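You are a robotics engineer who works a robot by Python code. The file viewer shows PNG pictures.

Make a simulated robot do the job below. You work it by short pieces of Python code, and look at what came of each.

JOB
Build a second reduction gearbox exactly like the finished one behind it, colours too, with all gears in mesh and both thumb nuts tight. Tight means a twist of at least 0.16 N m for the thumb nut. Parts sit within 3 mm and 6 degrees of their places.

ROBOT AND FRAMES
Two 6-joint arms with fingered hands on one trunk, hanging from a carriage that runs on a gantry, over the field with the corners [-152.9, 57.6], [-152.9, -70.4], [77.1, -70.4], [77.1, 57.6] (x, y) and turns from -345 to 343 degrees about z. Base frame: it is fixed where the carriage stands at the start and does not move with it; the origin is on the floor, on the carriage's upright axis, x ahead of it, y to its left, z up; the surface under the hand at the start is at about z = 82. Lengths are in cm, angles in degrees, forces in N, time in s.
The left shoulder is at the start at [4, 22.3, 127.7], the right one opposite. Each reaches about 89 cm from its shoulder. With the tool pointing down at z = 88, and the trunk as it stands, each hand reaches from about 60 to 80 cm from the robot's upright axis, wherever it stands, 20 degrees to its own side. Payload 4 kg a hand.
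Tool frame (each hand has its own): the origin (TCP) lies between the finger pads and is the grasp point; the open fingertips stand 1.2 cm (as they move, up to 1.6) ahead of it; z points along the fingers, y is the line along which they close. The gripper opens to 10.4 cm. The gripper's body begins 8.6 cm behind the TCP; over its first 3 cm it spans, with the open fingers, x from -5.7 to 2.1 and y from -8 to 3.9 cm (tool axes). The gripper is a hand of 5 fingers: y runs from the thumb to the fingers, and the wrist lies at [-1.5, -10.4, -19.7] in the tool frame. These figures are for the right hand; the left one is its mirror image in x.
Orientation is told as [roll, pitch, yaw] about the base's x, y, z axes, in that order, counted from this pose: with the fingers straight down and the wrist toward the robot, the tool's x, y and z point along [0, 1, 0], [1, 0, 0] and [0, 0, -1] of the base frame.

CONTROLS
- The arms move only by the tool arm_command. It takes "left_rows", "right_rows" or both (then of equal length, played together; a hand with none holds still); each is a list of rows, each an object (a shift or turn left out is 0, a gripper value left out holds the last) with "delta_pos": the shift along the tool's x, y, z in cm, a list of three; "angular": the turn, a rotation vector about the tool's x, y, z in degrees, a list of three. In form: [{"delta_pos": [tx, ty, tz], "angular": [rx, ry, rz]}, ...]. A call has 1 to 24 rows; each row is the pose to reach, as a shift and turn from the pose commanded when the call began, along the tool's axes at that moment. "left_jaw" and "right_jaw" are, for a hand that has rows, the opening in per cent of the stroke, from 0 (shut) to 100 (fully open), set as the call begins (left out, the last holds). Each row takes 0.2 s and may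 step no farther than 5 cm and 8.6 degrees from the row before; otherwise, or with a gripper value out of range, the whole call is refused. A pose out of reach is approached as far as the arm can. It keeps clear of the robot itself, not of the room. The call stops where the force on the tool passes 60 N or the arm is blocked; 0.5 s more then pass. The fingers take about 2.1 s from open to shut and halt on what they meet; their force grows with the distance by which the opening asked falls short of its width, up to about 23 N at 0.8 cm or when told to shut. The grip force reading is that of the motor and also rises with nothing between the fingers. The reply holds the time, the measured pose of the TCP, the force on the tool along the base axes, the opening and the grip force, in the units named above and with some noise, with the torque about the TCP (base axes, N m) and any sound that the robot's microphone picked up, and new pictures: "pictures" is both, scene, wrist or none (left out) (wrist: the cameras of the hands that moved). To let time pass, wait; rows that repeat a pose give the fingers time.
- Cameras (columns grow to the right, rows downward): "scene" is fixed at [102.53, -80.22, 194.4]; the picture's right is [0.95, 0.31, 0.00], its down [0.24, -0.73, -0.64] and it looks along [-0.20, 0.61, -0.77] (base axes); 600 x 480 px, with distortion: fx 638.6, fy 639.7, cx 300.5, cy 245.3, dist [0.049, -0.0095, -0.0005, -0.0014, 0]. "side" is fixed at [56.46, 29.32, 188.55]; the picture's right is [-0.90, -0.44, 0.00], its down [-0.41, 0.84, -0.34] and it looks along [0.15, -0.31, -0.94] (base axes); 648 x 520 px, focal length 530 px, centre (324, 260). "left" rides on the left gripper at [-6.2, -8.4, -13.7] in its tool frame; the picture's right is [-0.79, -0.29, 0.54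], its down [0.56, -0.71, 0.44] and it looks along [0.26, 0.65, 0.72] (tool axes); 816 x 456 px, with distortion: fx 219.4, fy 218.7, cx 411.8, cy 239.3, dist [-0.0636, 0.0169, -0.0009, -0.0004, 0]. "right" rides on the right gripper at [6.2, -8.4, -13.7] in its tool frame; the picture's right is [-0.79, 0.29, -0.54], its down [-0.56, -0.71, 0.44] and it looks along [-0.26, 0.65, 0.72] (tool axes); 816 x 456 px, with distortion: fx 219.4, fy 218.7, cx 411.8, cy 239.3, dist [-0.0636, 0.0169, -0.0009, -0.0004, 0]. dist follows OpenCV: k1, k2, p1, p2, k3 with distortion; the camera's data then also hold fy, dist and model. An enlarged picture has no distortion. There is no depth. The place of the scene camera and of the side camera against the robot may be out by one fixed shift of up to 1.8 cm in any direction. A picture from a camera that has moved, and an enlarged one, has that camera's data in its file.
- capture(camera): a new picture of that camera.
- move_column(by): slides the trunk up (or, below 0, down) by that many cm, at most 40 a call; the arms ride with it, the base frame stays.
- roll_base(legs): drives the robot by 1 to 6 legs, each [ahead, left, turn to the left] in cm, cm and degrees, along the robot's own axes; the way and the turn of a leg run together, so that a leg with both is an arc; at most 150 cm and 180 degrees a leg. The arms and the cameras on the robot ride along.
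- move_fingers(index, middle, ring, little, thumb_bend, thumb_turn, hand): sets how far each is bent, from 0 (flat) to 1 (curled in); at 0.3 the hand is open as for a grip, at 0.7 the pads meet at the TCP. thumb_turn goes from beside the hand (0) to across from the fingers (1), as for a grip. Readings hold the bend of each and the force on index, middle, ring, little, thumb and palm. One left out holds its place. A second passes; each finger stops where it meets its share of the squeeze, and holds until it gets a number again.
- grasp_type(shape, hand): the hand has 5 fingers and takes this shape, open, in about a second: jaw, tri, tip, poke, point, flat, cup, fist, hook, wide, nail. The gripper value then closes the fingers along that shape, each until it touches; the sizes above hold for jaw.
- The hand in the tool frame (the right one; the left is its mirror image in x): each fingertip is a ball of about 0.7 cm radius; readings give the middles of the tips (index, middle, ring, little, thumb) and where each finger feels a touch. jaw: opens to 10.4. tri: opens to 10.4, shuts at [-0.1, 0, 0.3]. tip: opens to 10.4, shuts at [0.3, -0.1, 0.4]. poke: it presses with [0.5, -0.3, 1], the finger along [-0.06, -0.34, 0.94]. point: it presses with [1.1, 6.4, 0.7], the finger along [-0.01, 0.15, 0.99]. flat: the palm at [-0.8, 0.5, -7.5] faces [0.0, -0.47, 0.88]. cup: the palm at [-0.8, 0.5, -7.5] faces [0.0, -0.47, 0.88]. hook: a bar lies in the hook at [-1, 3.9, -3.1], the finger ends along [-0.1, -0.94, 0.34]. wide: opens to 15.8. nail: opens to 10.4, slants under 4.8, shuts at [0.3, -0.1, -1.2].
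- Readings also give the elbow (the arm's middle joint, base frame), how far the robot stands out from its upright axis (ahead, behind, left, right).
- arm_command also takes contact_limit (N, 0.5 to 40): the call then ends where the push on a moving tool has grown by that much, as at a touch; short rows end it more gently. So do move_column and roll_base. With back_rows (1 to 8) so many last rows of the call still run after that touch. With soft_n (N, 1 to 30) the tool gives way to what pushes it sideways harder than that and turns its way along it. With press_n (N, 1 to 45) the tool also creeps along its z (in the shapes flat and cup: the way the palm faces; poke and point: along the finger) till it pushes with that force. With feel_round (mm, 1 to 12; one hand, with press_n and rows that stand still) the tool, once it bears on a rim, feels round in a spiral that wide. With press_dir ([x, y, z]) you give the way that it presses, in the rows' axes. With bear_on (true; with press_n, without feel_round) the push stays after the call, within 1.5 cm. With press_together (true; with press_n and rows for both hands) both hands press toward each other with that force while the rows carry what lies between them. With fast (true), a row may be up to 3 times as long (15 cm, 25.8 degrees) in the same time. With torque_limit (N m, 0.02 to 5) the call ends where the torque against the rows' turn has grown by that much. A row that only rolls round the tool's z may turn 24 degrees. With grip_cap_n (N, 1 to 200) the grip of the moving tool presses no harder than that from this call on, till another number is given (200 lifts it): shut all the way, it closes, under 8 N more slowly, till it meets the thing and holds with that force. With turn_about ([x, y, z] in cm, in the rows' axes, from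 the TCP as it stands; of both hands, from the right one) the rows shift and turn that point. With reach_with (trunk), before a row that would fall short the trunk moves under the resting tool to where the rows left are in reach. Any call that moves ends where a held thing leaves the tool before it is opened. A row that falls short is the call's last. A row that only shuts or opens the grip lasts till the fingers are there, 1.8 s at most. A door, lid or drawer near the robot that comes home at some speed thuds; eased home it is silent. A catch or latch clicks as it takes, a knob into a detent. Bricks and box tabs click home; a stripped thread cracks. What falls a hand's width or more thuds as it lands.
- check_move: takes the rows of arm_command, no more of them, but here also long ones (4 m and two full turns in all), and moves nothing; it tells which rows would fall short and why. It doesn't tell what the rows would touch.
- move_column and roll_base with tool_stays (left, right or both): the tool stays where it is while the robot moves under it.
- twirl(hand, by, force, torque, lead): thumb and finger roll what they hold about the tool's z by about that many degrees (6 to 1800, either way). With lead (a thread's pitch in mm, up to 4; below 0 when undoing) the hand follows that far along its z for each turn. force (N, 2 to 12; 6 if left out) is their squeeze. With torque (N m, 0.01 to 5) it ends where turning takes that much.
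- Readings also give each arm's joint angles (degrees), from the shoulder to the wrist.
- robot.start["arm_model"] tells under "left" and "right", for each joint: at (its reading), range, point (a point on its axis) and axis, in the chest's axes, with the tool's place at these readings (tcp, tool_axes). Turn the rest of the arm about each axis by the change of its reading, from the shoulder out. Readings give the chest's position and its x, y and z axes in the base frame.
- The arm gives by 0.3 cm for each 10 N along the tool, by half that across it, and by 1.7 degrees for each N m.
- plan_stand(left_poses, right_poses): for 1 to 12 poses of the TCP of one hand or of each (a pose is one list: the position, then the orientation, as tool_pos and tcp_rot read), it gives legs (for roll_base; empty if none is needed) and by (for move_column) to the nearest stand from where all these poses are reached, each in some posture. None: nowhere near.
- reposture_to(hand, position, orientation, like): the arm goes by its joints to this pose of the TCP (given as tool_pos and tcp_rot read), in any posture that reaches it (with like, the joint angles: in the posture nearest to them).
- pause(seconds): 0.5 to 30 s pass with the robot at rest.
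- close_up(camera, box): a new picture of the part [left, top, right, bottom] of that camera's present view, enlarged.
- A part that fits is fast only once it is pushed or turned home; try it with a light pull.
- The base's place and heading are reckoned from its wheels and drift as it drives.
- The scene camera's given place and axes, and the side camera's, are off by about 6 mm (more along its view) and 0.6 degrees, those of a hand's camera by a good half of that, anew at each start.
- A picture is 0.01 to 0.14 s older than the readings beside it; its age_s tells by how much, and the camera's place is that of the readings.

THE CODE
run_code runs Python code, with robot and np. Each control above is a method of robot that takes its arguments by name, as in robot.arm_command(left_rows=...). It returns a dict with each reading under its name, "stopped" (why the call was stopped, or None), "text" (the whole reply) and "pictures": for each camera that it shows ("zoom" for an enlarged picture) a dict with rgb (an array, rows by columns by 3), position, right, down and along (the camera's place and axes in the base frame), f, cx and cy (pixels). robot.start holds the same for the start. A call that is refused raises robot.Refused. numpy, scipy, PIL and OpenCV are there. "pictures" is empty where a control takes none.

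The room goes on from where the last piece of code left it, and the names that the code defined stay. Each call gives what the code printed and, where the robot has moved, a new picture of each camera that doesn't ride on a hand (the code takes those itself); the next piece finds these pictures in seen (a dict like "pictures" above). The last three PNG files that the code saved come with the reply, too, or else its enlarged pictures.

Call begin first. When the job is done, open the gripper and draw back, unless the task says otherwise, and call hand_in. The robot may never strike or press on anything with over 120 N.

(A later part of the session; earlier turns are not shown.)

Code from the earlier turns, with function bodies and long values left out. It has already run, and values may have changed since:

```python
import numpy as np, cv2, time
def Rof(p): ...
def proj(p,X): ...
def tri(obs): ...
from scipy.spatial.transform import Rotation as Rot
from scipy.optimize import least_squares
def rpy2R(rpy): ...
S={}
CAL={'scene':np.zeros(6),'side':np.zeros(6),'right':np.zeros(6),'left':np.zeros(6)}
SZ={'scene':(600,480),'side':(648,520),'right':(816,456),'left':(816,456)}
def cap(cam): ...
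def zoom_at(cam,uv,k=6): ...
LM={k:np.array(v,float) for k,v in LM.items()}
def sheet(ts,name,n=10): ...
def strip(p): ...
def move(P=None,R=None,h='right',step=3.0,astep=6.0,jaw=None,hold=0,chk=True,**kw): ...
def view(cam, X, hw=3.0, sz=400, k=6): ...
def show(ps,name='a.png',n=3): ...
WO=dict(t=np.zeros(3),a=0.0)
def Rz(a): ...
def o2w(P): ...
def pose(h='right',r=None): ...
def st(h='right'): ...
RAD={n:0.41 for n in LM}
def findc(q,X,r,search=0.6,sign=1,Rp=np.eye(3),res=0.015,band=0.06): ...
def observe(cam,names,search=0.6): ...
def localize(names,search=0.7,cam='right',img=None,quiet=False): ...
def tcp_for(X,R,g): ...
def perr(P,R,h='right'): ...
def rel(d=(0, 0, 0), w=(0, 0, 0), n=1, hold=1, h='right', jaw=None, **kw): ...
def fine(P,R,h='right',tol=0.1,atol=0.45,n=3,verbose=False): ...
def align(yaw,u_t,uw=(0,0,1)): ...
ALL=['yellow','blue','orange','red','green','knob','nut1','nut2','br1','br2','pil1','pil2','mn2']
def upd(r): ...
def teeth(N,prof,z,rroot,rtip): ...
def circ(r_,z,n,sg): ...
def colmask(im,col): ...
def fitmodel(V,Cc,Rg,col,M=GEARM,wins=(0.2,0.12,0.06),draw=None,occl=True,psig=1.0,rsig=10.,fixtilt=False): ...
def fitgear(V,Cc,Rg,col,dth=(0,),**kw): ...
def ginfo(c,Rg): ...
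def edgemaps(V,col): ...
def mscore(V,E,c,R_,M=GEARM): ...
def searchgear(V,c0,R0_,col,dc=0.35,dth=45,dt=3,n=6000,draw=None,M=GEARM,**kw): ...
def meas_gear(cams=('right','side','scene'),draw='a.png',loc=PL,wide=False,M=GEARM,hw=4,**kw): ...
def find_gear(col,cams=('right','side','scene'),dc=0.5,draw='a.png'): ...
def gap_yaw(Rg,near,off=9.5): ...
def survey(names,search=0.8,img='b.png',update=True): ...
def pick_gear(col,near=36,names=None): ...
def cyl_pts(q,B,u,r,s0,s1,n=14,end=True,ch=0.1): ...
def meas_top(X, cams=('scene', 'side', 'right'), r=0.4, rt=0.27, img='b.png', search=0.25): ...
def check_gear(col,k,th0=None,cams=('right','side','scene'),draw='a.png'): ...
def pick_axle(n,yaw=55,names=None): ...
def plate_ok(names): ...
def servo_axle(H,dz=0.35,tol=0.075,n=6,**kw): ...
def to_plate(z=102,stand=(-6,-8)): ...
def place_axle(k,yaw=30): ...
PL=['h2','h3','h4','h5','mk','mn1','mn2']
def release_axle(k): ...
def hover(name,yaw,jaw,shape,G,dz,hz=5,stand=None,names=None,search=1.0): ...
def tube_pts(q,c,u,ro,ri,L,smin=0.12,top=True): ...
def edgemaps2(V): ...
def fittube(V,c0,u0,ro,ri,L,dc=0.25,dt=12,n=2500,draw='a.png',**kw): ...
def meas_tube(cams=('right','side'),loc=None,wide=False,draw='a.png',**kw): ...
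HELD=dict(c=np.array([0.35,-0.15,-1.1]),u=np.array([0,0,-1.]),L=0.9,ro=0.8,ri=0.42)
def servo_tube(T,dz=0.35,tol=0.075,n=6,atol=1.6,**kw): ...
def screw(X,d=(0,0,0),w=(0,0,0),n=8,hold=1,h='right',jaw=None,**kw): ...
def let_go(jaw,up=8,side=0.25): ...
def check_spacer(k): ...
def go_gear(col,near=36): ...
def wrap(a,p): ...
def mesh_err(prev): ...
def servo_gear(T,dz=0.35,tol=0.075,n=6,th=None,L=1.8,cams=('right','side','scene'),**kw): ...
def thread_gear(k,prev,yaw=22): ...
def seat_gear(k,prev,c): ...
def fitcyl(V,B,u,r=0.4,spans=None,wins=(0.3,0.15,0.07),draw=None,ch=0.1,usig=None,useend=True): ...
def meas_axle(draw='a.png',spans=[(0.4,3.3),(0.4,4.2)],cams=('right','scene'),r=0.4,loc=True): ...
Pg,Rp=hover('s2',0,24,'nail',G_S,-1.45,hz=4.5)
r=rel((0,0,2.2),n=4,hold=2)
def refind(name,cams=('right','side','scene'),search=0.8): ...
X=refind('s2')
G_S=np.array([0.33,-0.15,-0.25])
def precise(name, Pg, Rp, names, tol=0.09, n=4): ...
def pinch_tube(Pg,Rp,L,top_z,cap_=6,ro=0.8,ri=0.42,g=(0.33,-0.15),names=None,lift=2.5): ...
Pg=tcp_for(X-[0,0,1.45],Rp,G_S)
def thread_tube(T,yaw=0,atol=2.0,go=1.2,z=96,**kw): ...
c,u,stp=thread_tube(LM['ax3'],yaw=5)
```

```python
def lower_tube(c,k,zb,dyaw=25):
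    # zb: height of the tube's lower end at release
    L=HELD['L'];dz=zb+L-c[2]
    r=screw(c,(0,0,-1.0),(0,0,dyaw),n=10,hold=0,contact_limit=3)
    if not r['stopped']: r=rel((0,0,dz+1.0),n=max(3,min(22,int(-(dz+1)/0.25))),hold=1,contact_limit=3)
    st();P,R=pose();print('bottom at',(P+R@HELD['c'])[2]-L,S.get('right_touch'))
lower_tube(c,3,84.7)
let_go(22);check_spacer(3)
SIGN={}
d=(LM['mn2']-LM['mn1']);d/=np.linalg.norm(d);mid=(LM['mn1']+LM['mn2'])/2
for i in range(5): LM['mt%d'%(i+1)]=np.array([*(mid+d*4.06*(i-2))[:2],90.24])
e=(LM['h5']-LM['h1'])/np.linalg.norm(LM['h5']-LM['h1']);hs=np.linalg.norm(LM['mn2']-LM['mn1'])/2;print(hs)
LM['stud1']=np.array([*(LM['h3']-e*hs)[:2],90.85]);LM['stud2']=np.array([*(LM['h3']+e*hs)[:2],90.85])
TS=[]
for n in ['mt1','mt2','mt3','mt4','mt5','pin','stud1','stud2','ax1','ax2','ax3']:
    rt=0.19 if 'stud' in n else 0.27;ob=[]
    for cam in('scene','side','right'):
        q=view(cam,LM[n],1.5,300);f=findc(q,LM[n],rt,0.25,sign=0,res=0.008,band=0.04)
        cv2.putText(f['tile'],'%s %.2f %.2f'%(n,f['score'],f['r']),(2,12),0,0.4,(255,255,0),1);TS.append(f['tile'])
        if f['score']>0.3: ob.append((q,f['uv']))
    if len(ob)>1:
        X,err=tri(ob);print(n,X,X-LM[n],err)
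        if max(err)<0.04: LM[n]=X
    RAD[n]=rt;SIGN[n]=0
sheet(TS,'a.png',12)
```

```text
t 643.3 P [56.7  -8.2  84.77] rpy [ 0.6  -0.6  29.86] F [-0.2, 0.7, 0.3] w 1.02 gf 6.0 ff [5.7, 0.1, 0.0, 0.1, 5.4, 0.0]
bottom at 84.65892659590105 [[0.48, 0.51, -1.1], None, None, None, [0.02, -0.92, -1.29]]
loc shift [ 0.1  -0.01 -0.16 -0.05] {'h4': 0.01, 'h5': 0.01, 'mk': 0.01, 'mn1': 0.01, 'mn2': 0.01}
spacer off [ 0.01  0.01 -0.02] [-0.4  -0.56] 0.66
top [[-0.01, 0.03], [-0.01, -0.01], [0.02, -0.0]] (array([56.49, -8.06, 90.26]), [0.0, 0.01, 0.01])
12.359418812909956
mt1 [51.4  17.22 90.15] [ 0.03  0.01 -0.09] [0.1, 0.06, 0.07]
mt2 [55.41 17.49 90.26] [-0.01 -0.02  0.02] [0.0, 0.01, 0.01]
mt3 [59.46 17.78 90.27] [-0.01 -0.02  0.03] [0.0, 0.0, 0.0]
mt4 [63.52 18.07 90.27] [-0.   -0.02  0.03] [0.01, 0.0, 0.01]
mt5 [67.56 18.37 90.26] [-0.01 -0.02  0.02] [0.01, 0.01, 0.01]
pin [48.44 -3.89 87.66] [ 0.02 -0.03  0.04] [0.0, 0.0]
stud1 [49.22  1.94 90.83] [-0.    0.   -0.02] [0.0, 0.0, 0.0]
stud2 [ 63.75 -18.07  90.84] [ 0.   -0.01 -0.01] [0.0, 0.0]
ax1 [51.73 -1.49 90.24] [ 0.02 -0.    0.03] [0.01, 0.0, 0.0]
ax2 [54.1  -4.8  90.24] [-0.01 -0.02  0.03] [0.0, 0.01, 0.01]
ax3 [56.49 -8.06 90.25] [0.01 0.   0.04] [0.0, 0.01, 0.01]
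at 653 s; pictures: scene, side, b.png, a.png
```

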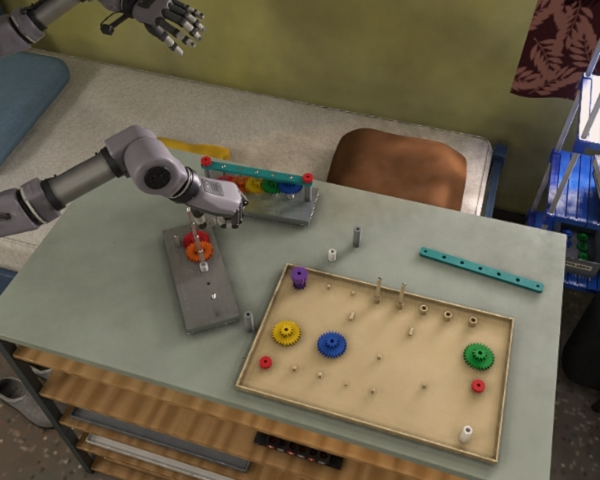

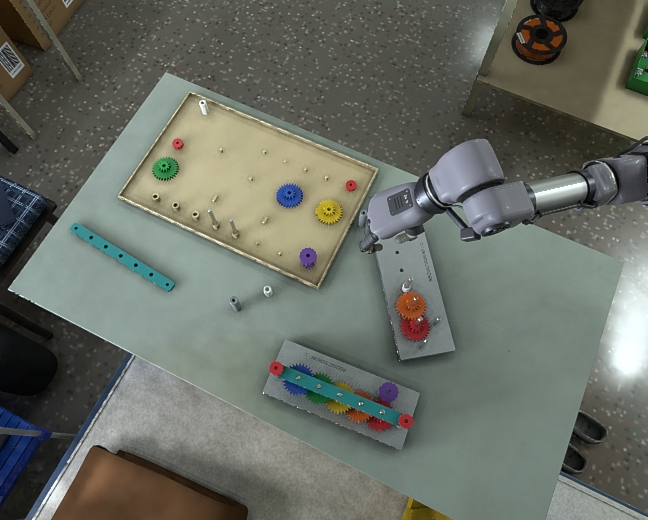

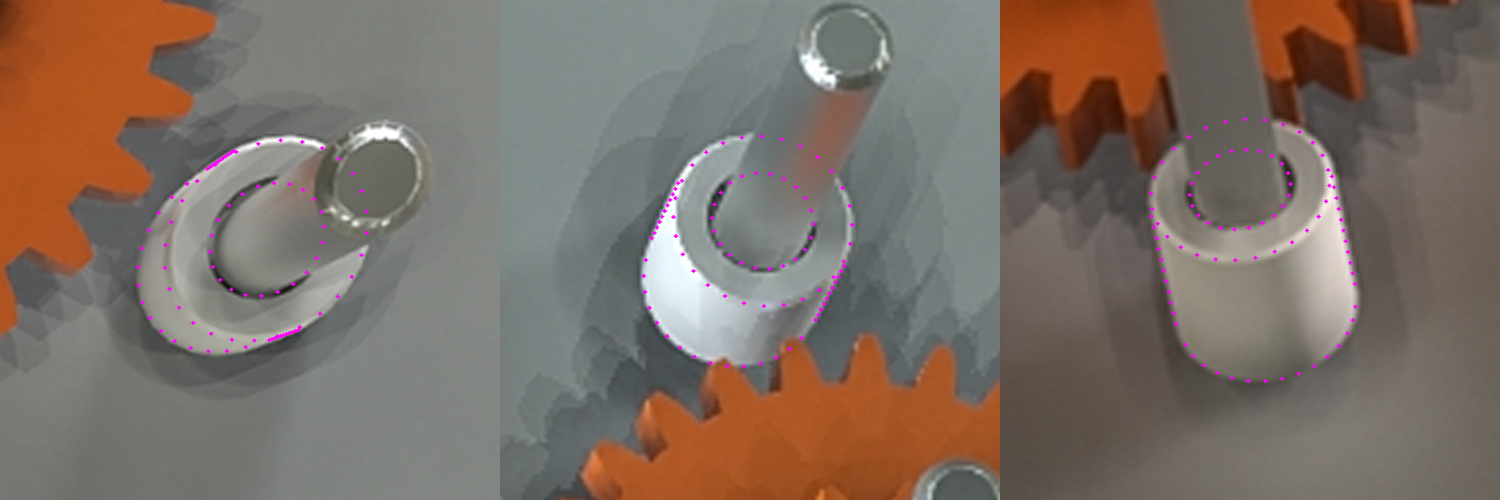

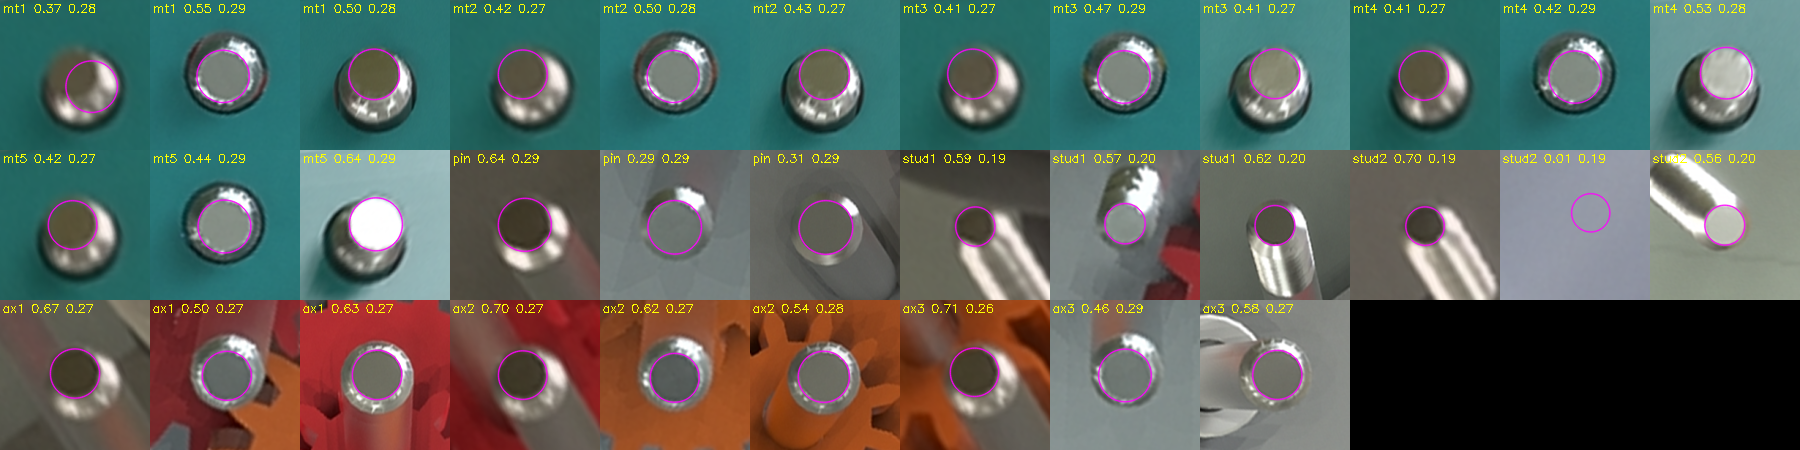

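```python
LM['mt1']=np.array([51.36,17.2,90.26]);RAD['pin']=0.29
TW=dict(w=np.zeros(3))
_upd=upd
def upd(r):
    TW['w']=np.zeros(3);return _upd(r)
def pose(h='right',r=None):
    r=S if r is None else r
    R=Rz(WO['a'])@rpy2R(r[h+'_tcp_rot'])
    if h=='right': R=Rot.from_rotvec(TW['w'],degrees=True).as_matrix()@R
    return o2w(r[h+'_tool_pos']),R
def corr(p,cam,d=None,wo=None,tw=None):
    d=CAL[cam] if d is None else d
    Rn=Rof(p);u,_,vt=np.linalg.svd(Rn);Rn=u@vt
    Rt=Rot.from_rotvec(d[3:6],degrees=True).as_matrix()@Rn;pos=np.array(p['position'])+Rn.T@d[:3]
    if cam=='right':
        Q=Rot.from_rotvec(TW['w'] if tw is None else tw,degrees=True).as_matrix();P0=np.array(S['right_tool_pos'])
        pos=P0+Q@(pos-P0);Rt=Rt@Q.T
    if cam in('left','right'):
        wo=WO if wo is None else wo
        pos=Rz(wo['a'])@pos+wo['t'];Rt=Rt@Rz(wo['a']).T
    q=dict(p);q['position']=pos;q['right'],q['down'],q['along']=Rt;q['cam']=cam
    return q
def observe(cam,names,search=0.6):
    full=corr(cap(cam),cam);out=[];ts=[]
    for n in names:
        X=LM[n];c=Rof(full)@(X-full['position'])
        if c[2]<3 or np.hypot(c[0],c[1])>2.0*c[2]: continue
        dv=X-full['position']
        if -dv[2]/np.linalg.norm(dv)<0.2: continue
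        uv=proj(full,X);W,H=SZ[cam]
        if not(14<uv[0]<W-14 and 14<uv[1]<H-14): continue
        if cam=='right' and uv[0]>560 and uv[1]>215: continue
        p=zoom_at(cam,uv);q=corr(p,cam)
        if n in SIGN: f=findc(q,X,RAD[n],min(search,0.45),sign=0,res=0.009,band=0.04);ok=f['score']>0.38 and f['inl']>0.5
        else: f=findc(q,X,RAD[n],search);ok=f['score']>0.45 and f['inl']>0.6
        cv2.putText(f['tile'],'%s %.2f %.2f'%(n,f['score'],f['inl']),(2,12),0,0.4,(255,255,0),1)
        ts.append(f.pop('tile'));f.update(cam=cam,n=n,p=strip(p),ok=ok);out.append(f)
    return out,ts
def localize(names,search=0.7,cam='right',img=None,quiet=False):
    o,t=observe(cam,names,search)
    if img and t: sheet(t,img,min(10,len(t)))
    o=[x for x in o if x['ok']]
    if not o: print('no landmarks');return None
    P0=np.array(S[cam+'_tool_pos']);Pw=o2w(P0)
    def mk(x):
        a=WO['a']+x[3];return dict(a=a,t=Pw+x[:3]-Rz(a)@P0)
    def res(x):
        w=mk(x);out=[]
        for k in o:
            q=corr(k['p'],cam,wo=w,tw=np.array([x[4],x[5],0]));c=Rof(q)@(LM[k['n']]-q['position'])
            out+=list((c[:2]/c[2]-(k['uv']-[q['cx'],q['cy']])/q['f'])*c[2]**2/np.linalg.norm(c)/(0.025 if k['n'] in SIGN else 0.012))
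        return np.array(out+[x[0]/(search*0.6),x[1]/(search*0.6),w['t'][2]/0.07,x[3]/0.15,x[4]/0.08,x[5]/0.08])
    s=least_squares(res,least_squares(res,np.zeros(6),loss='soft_l1').x,loss='cauchy',f_scale=2.5)
    e=np.linalg.norm(res(s.x)[:-6].reshape(-1,2),axis=1)
    WO.update(mk(s.x));TW['w']=np.array([s.x[4],s.x[5],0]);S['nloc']=int(np.sum(e<3))
    if not quiet or S['nloc']<3: print('loc shift',s.x,'good',[k['n'] for k,x in zip(o,e) if x<3],'bad',[k['n'] for k,x in zip(o,e) if x>=3])
    return s.x
PL=['h4','h5','mk','mn1','mn2','mt1','mt3','mt5','pin','stud1','stud2','ax1','ax2','pil1','pil2','knob']
localize(PL)
c,Rg=go_gear('yellow')
```

```text
loc shift [-0.01  0.01 -0.   -0.   -0.02 -0.03] good ['h4', 'h5', 'mk', 'mn1', 'mn2', 'mt1', 'mt3', 'mt5', 'pin', 'stud1', 'stud2', 'ax1', 'ax2', 'pil1', 'pil2'] bad []
loc shift [ 0.03 -0.1   0.01  0.02  0.09  0.04] good ['blue', 'knob', 'nut1', 'br1', 'br2', 'pil1', 'pil2'] bad []
loc shift [-0.02 -0.04  0.07  0.01 -0.   -0.04] good ['knob', 'nut1', 'br1', 'pil1'] bad []
hole [ 78.51 -17.35  83.82] 0.93
c [ 78.51 -17.35  83.83] tilt [-0.11  0.03] th 0.32 inl 0.99 sc 672
loc shift [-0.1   0.08 -0.11 -0.04  0.05  0.01] good ['green', 'knob', 'nut1', 'br1', 'br2', 'pil1', 'pil2'] bad []
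loc shift [0.11 0.02 0.1  0.02 0.01 0.02] good ['green', 'knob', 'nut1', 'br1', 'br2', 'pil1', 'pil2'] bad []
t 667.3 P [ 78.8  -17.68  82.6 ] rpy [ 0.3  -0.4  35.73] F [0.0, -0.7, 3.2] w 3.72 gf 0.0 ff [1.7, 0.0, 0.0, 0.0, 1.6, 0.0]
[[1.18, 2.13, -0.51], None, None, None, [0.53, -2.24, -0.42]]
t 669.6 P [ 78.71 -17.54  82.5 ] rpy [ 0.3  -0.4  35.73] F [-0.9, 0.5, 4.9] w 2.17 gf 8.0 ff [9.1, 0.0, 0.1, 0.0, 9.0, 0.0]
[[0.74, 1.56, -1.26], [-1.02, -0.24, -5.84], [-2.75, -0.54, -6.56], [-4.23, -0.85, -6.85], [-0.05, -2.04, -1.35]] [[0.61, 1.23, -0.92], None, None, None, [0.13, -1.49, -1.07]]
t 671.2 P [ 78.81 -17.64  84.37] rpy [ 0.3  -0.3  35.93] F [0.2, -0.6, 0.2] w 2.06 gf 7.8 ff [7.4, 0.1, 0.1, 0.0, 6.8, 0.0]
[[0.59, 1.23, -0.99], None, None, None, [0.03, -1.55, -1.25]]
c [ 78.45 -17.44  85.67] tilt [-0.11  0.57] th 2.46 inl 0.96 sc 262 tool [ 0.55 -0.09 -1.32] [0.75 0.54]
at 671 s; pictures: scene, side, c.png, a.png
```

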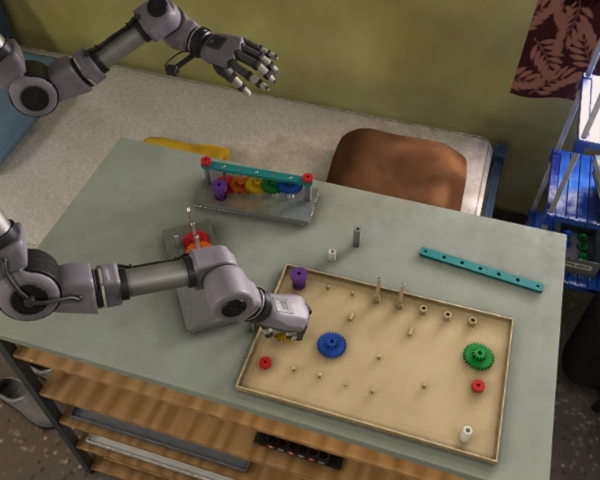

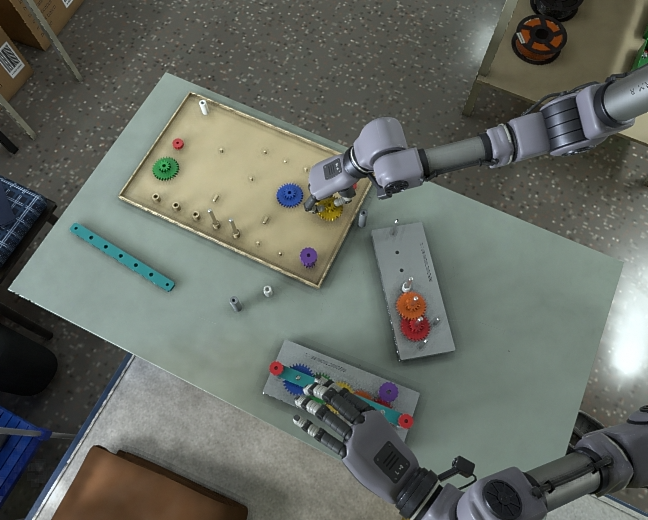

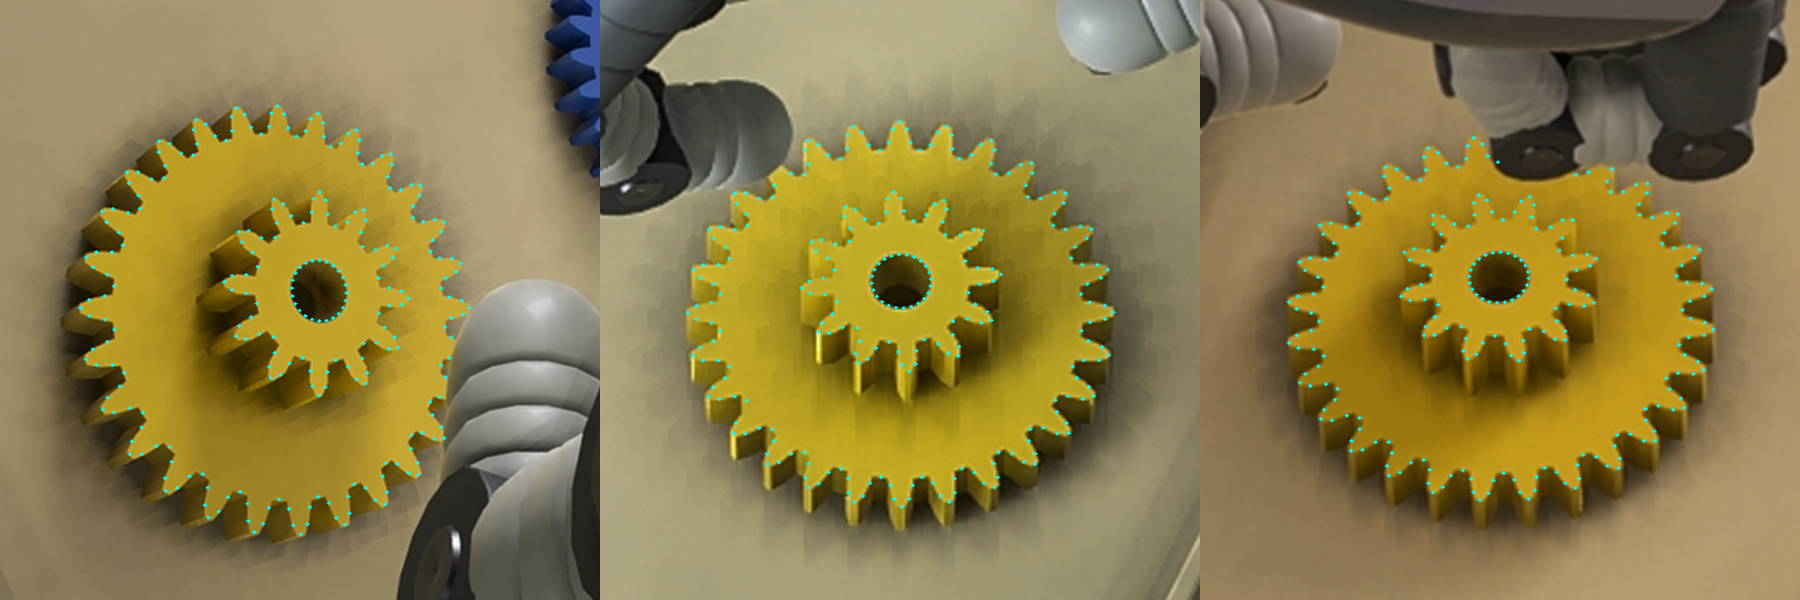

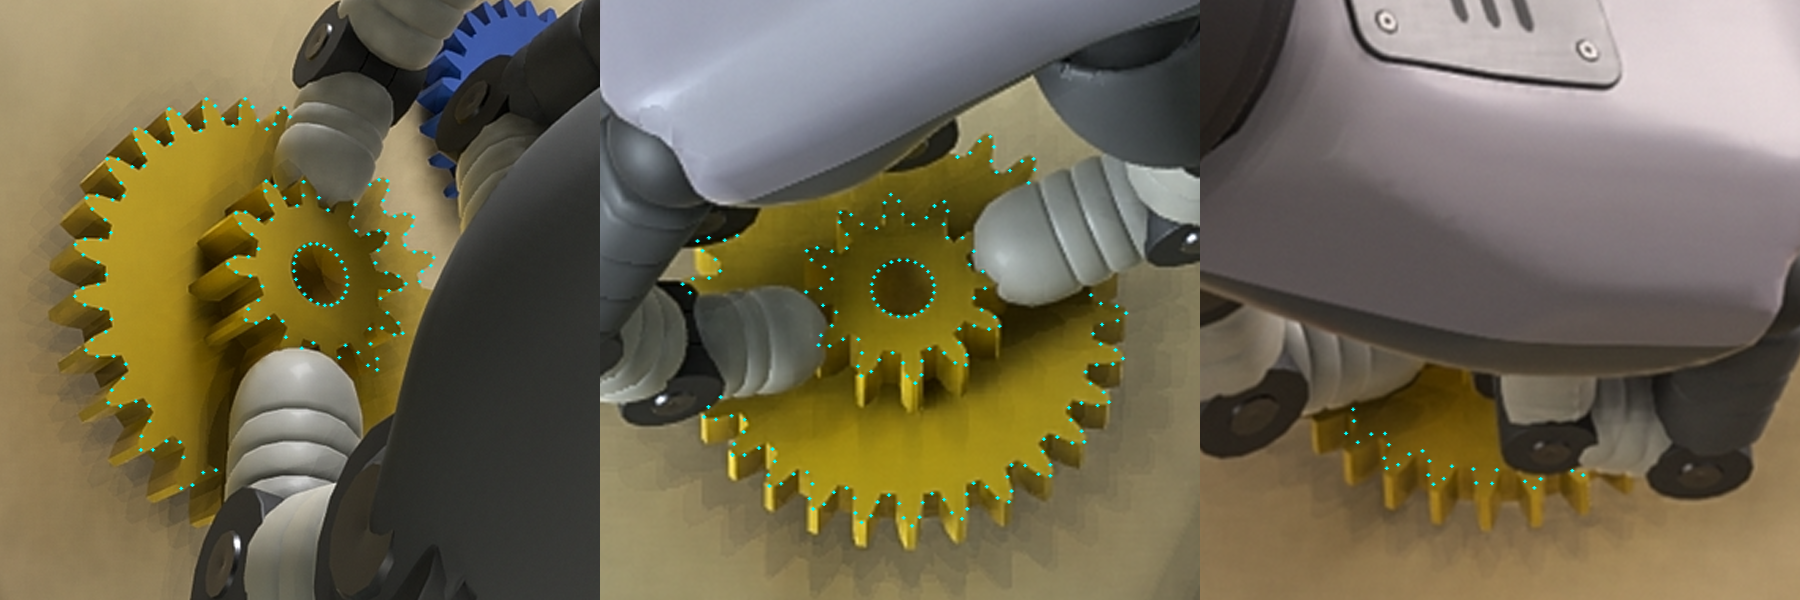

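```python
ALL.remove('yellow');PL.remove('knob')
def seat_gear(k,prev,c):
    H=LM['h%d'%k];zs=H[2]+0.9*(k-1)+1.8;th=mesh_err(prev)
    e=H-c;dz=zs+1.25-c[2]
    r=rel((e[0]*0.8,e[1]*0.8,dz),n=max(3,int(-dz/0.25)),hold=2,contact_limit=4);st();assert not r['stopped']
    for i in range(3):
        c,Rg=meas_gear(loc=PL);e=H-c;a=th(Rg);print('   e',e[:2],'phase',a)
        if abs(a)<0.9 and np.hypot(*e[:2])<0.12 or i==2 or np.hypot(*e[:2])>0.3: break
        screw(c,(e[0]*0.5,e[1]*0.5,0),(0,0,a if abs(a)>0.6 else 0),n=2,hold=2)
    P0=pose()[0];r=rel((0,0,zs-0.35-c[2]),n=12,hold=1,contact_limit=3);print('sank',pose()[0]-P0,'needed',zs-c[2]);st()
    c,Rg=meas_gear(loc=PL);print('above seat',c[2]-zs);return c[2]-zs
c,Rg=thread_gear(3,'orange')
assert c[2]<91.2
h=seat_gear(3,'orange',c)
```

```text
orange c [54.11 -4.76 86.28] tilt [0.13 0.49] th -15.85 off [ 0.01  0.02 -0.04] inl 0.96 sc 215
loc shift [-0.07  0.2   0.04  0.06  0.02 -0.01] good ['h4', 'mk', 'mn1', 'mn2', 'mt1', 'mt3', 'pin', 'stud1', 'ax1', 'ax2'] bad []
c [56.25 -8.22 93.62] tilt [-0.39  0.03] th -12.26 inl 0.97 sc 269 tool [ 0.35 -0.15 -1.36] [0.82 0.14]
   e [ 0.23  0.15 -1.21] w [0. 0. 0.]
c [56.46 -8.02 92.46] tilt [-0.42  0.01] th -12.26 inl 0.97 sc 273 tool [ 0.37 -0.08 -1.28] [0.85 0.04]
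   e [ 0.02 -0.04 -0.05] w [0. 0. 0.]
[ 0.21 -0.08 -1.47]
t 682.1 P [56.88 -8.4  89.7 ] rpy [ 0.7 -0.5 20.9] F [0.1, 0.0, -0.4] w 2.06 gf 7.7 ff [7.4, 0.0, 0.0, 0.1, 7.2, 0.0]
c [56.58 -8.01 90.91] tilt [-0.39  0.1 ] th -12.27 inl 0.98 sc 277 tool [ 0.41 -0.16 -1.2 ] [0.92 0.21]
t 684.5 P [56.79 -8.3  87.13] rpy [ 0.7  -0.5  20.91] F [0.3, 0.5, 0.9] w 2.06 gf 7.6 ff [9.0, 0.1, 0.0, 0.0, 7.9, 0.1]
c [56.45 -8.12 88.4 ] tilt [-2.08  0.02] th -10.32 inl 0.97 sc 227 tool [ 0.41 -0.27 -1.31] [ 1.44 -1.47]
   e [0.04 0.06] phase -2.210939596402108
c [56.49 -8.12 88.38] tilt [-1.94 -0.13] th -12.60 inl 0.96 sc 230 tool [ 0.22 -0.26 -1.27] [ 1.19 -1.37]
   e [0.   0.06] phase 0.06187109834232096
STOPPED: stopped in row 13 (right hand): the force on the tool changed by as much as was asked; the commanded pose now 
sank [ 0.02  0.12 -1.21] needed -1.159556674206783
t 688.5 P [56.83 -8.11 85.9 ] rpy [ 0.8  -0.5  18.59] F [-0.5, 0.3, 0.8] w 1.85 gf 7.7 ff [8.5, 0.0, 0.1, 0.1, 12.7, 0.0]
c [56.49 -8.   87.24] tilt [-1.94  1.36] th -13.40 inl 0.97 sc 204 tool [ 0.38 -0.24 -1.42] [ 2.71 -0.92]
above seat 0.01799240985874917
at 689 s; pictures: scene, side, c.png, a.png
```

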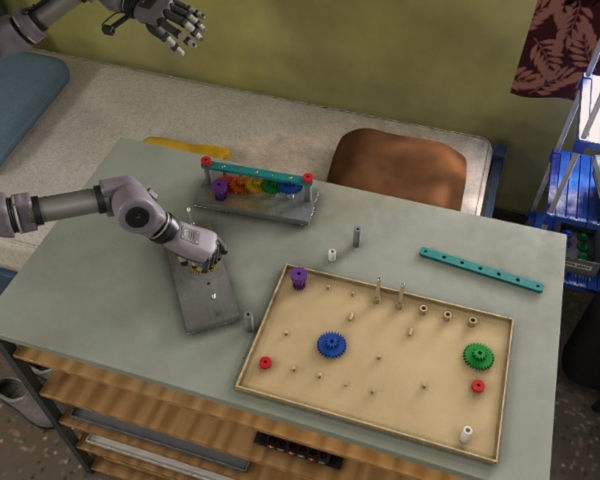

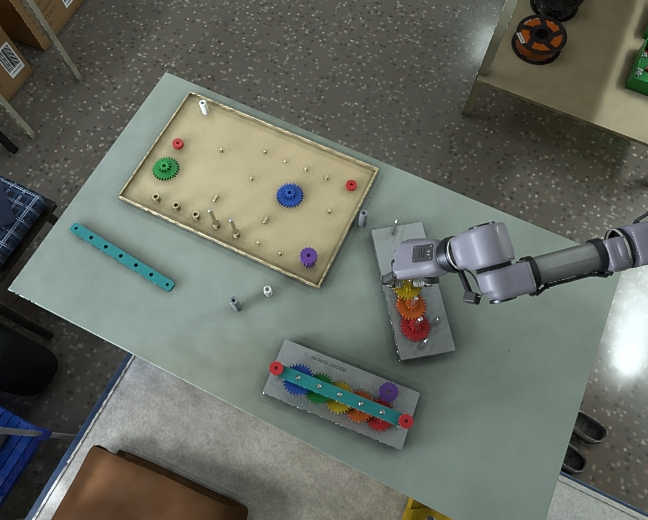

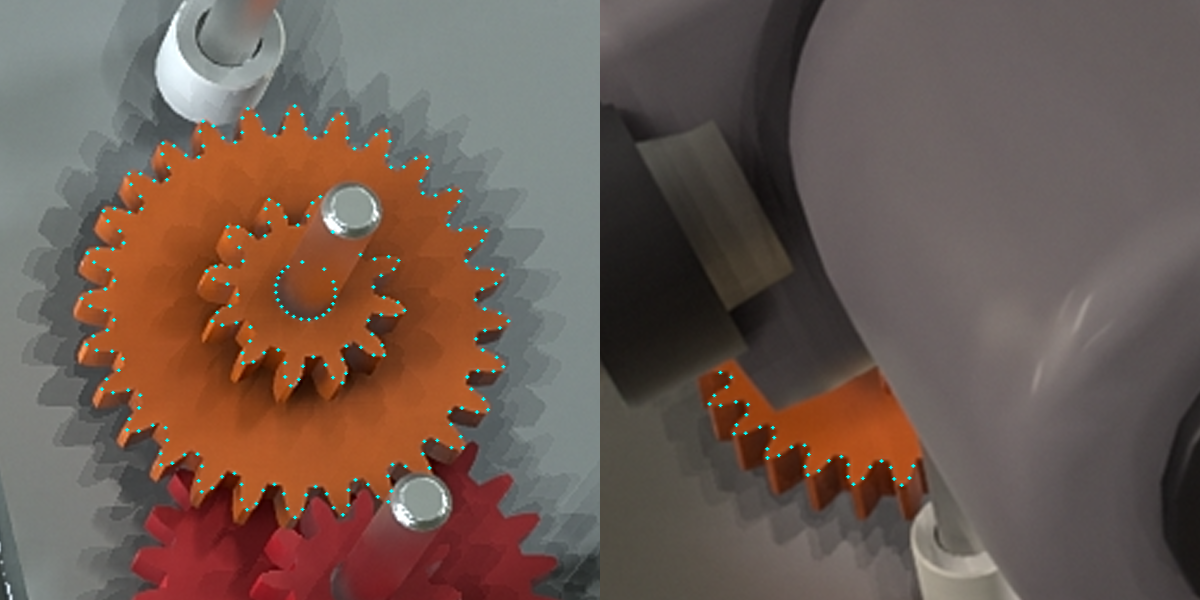

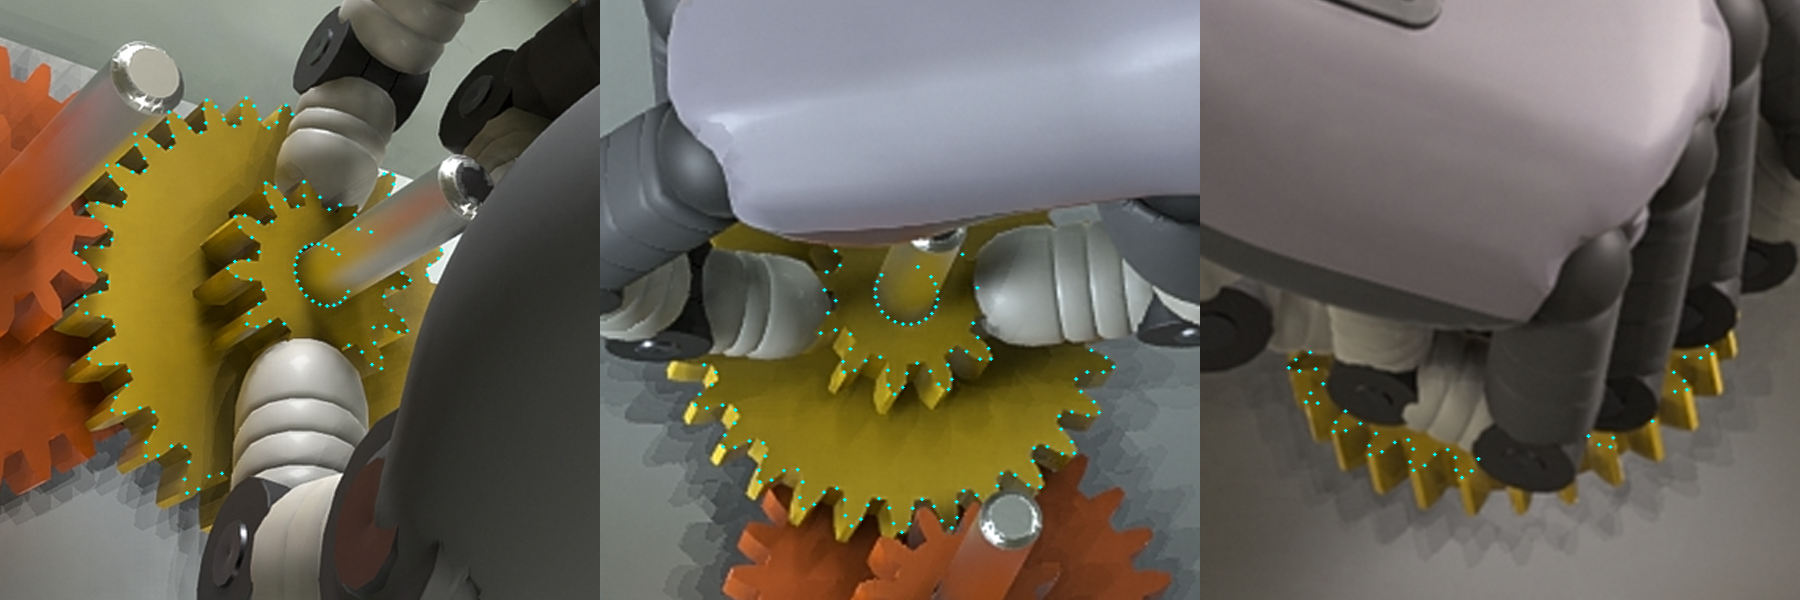

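```python
let_go(33);check_gear('yellow',3,th0=-13.4,draw='b.png');PL.append('ax3')
survey(['blue','green','knob','nut1','nut2','s3','s4','pil1','pil2','br1','br2'],img='d.png')
LM['a2']=LM['a2']+[-0.12,0,0.03];LM['a1']=LM['a1']+[-0.12,0,0.03]
pick_axle('a2')
```

```text
loc shift [-0.    0.    0.11 -0.04  0.09 -0.05] good ['h4', 'h5', 'mk', 'mn1', 'mn2', 'mt1', 'mt5', 'pin', 'stud1', 'stud2', 'ax1', 'ax2', 'pil1', 'pil2'] bad []
yellow c [56.56 -8.08 87.22] tilt [ 0.03 -0.03] th -14.29 off [ 0.07 -0.01 -0.  ] inl 0.97 sc 584
blue [ 88.08 -17.2   83.82] moved [-0.03 -0.07  0.  ] 2 [-0.01  0.    0.  ]
green [116.47 -10.91  83.82] moved [-0.04 -0.03  0.  ] 2 [ 0. -0.  0.]
knob [77.21 -4.95 86.44] moved [-0.05 -0.09  0.  ] 2 [-0.01  0.01  0.  ]
nut1 [ 76.84 -25.25  83.24] moved [-0.01 -0.09  0.  ] 2 [-0. -0.  0.]
nut2 [117.19 -17.6   83.24] moved [-0.03 -0.02  0.  ] 2 [ 0. -0.  0.]
s3 [81.89  4.67 84.28] moved [ 0.   -0.01  0.  ] 2 [-0.03 -0.02  0.  ]
s4 [116.29 -28.35  85.62] moved [-0.02 -0.01  0.  ] 2 [ 0.02 -0.03  0.  ]
pil1 [ 70.87 -18.28  87.2 ] moved [-0. -0.  0.] 2 [ 0.   -0.01  0.  ]
pil2 [86.06 10.23 87.2 ] moved [ 0.   -0.01  0.  ] 2 [-0.01 -0.04  0.  ]
br1 [101.54  12.42  82.42] moved [ 0.   -0.01  0.  ] 2 [ 0.   -0.01  0.  ]
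br2 [126.15  10.16  82.42] moved [-0. -0.  0.] 2 [0.   0.01 0.  ]
loc shift [ 0.08  0.06 -0.01  0.02 -0.02  0.03] good ['green', 'nut2', 'br1', 'pil2'] bad []
top [[-0.07, -0.1], [-0.05, -0.09]] (array([99.  , -3.79, 90.04]), [0.01, 0.01])
loc shift [-0.02  0.   -0.11  0.04 -0.02  0.07] good ['green', 'nut2', 'br1', 'pil2'] bad []
t 713.3 P [98.82 -3.87 89.11] rpy [ 0.1   0.1  54.86] F [-1.3, 0.0, 0.0] w 0.0 gf 7.3 ff [4.8, 5.0, 0.0, 0.0, 8.0, 0.0]
[[0.63, 0.48, 0.39], [-0.99, 0.76, 0.39], [-2.7, -0.59, -6.52], [-4.25, -0.79, -7.02], [0.0, -0.77, 0.18]]
t 716.5 P [98.94 -3.82 98.48] rpy [ 0.    0.1  54.96] F [-0.6, -0.4, -0.4] w 0.0 gf 8.0 ff [5.4, 7.0, 0.0, 0.0, 7.6, 0.0]
{'b': array([-0.31, -0.12,  7.14]), 'u': array([ 0.  ,  0.08, -1.  ])} 0.9619047619047619
at 717 s; pictures: scene, side, d.png, c.png, a.png
```

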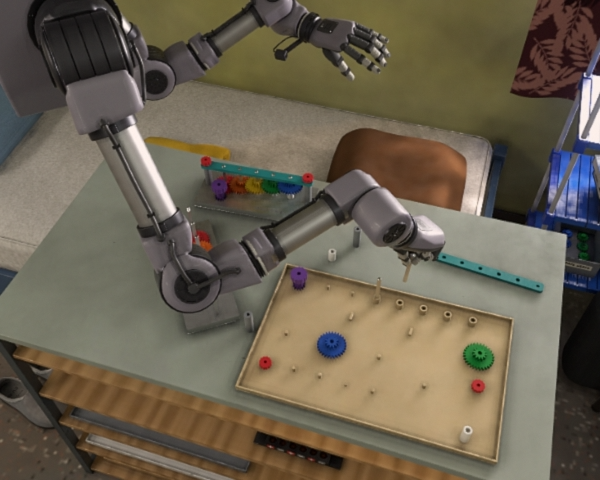

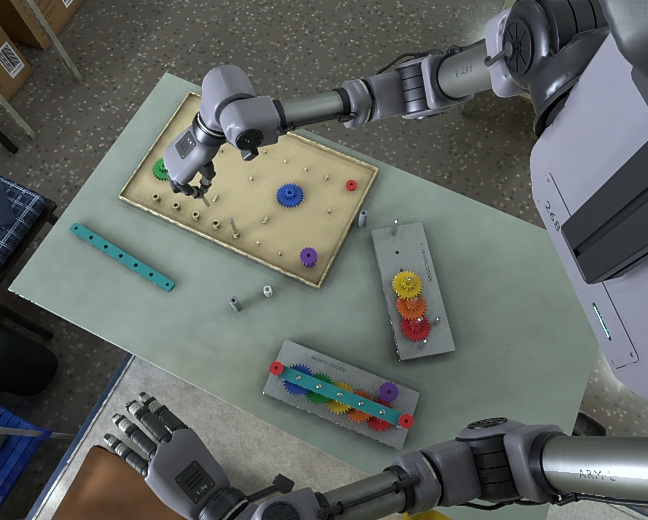

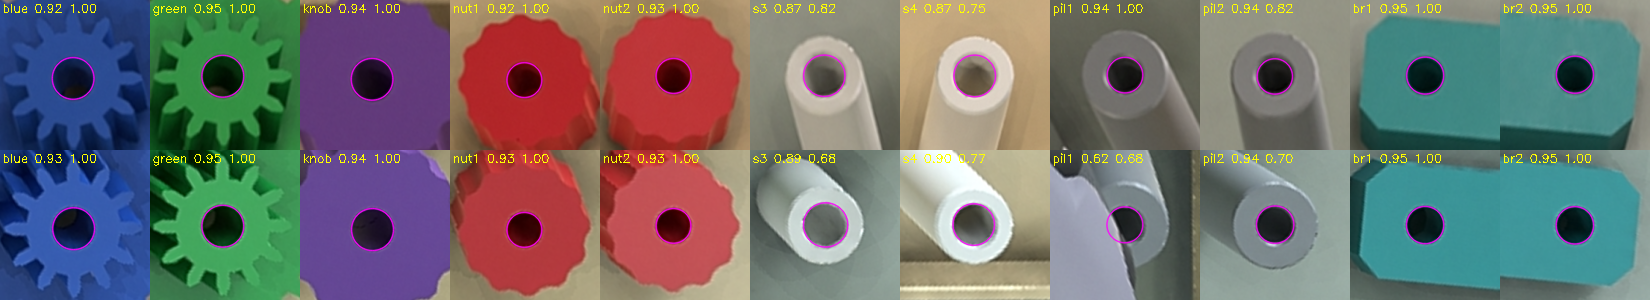

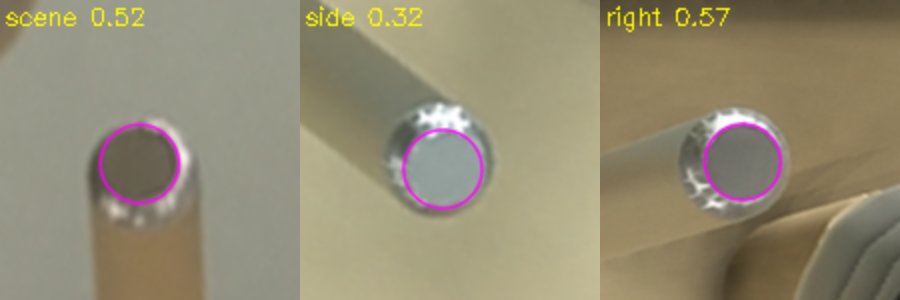

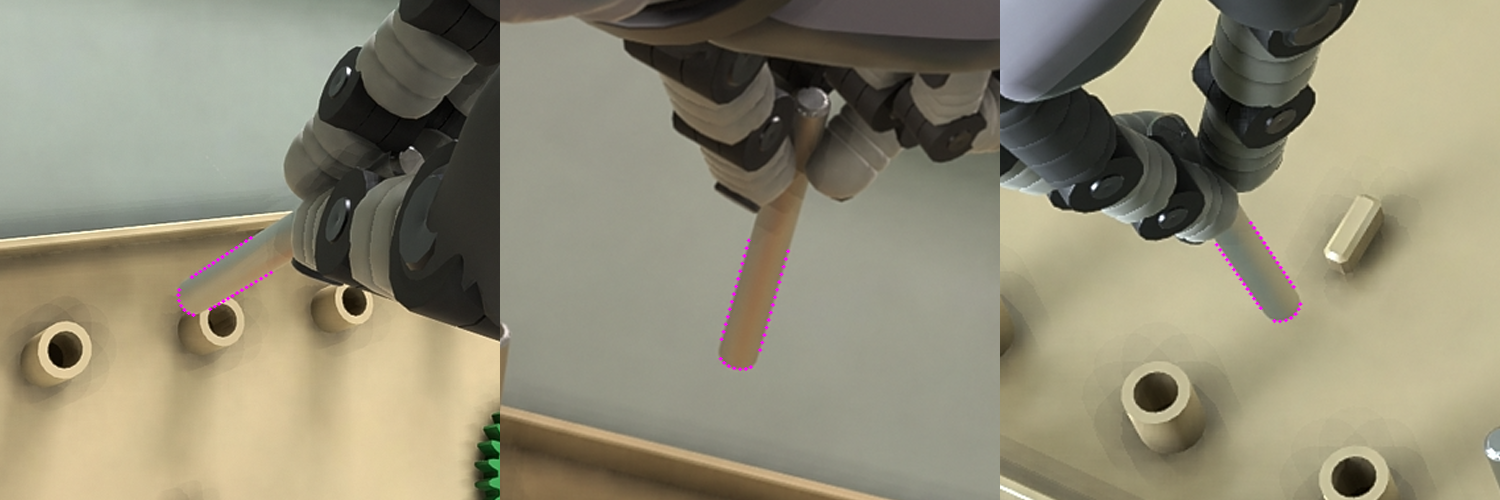

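```python
to_plate();plate_ok(['h4','h5','stud1','pin'])
d=place_axle(4)
show([view(c,LM['h4']+[0,0,2],5,500) for c in('right','scene','left')],'b.png')
```

```text
plate check [[0.0, 0.0, 0.0]]
loc shift [-0.03 -0.14  0.06  0.05 -0.03 -0.04] good ['h4', 'h5', 'mk', 'mn1', 'mn2', 'mt1', 'mt3', 'pin', 'stud1', 'stud2', 'ax1', 'ax2', 'pil1', 'pil2'] bad ['ax3']
B [ 58.9  -11.44  93.58] tilt [-1.33 -1.79] inl 0.97 tool [-0.12 -0.12  7.14] [-0.84  2.68]
B [ 58.89 -11.27  85.63] tilt [0.37 1.06] inl 0.99 tool [-0.22  0.04  7.15] [0.19 3.46]
B [ 58.7  -11.45  84.39] tilt [0.38 0.62] inl 0.99 tool [-0.44 -0.04  7.14] [0.07 3.72]
B [ 58.86 -11.53  83.91] tilt [0.56 1.08] inl 0.99 tool [-0.23 -0.07  7.14] [0.4 4.1]
B [ 58.91 -11.25  83.88] tilt [ 0.12 -0.13] inl 0.96 tool [-0.51 -0.13  7.13] [0.46 4.47]
B [ 58.84 -11.37  83.7 ] tilt [-0.05 -0.04] inl 0.97 tool [-0.48 -0.18  7.13] [0.58 4.22]
B [ 58.91 -11.35  83.92] tilt [ 0.22 -0.05] inl 0.97 tool [-0.42 -0.24  7.13] [0.42 4.42]
STOPPED: stopped in row 17 (right hand): the force on the tool changed by as much as was asked; the commanded pose now 
sank [-0.01  0.09 -1.79]
t 734.3 P [ 58.48 -11.1   89.26] rpy [ 0.6  -4.4  30.14] F [-0.4, 1.2, 1.3] w 0.0 gf 9.7 ff [6.1, 9.8, 0.1, 0.0, 9.4, 0.1]
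at 734 s; pictures: scene, side, a.png, b.png
```

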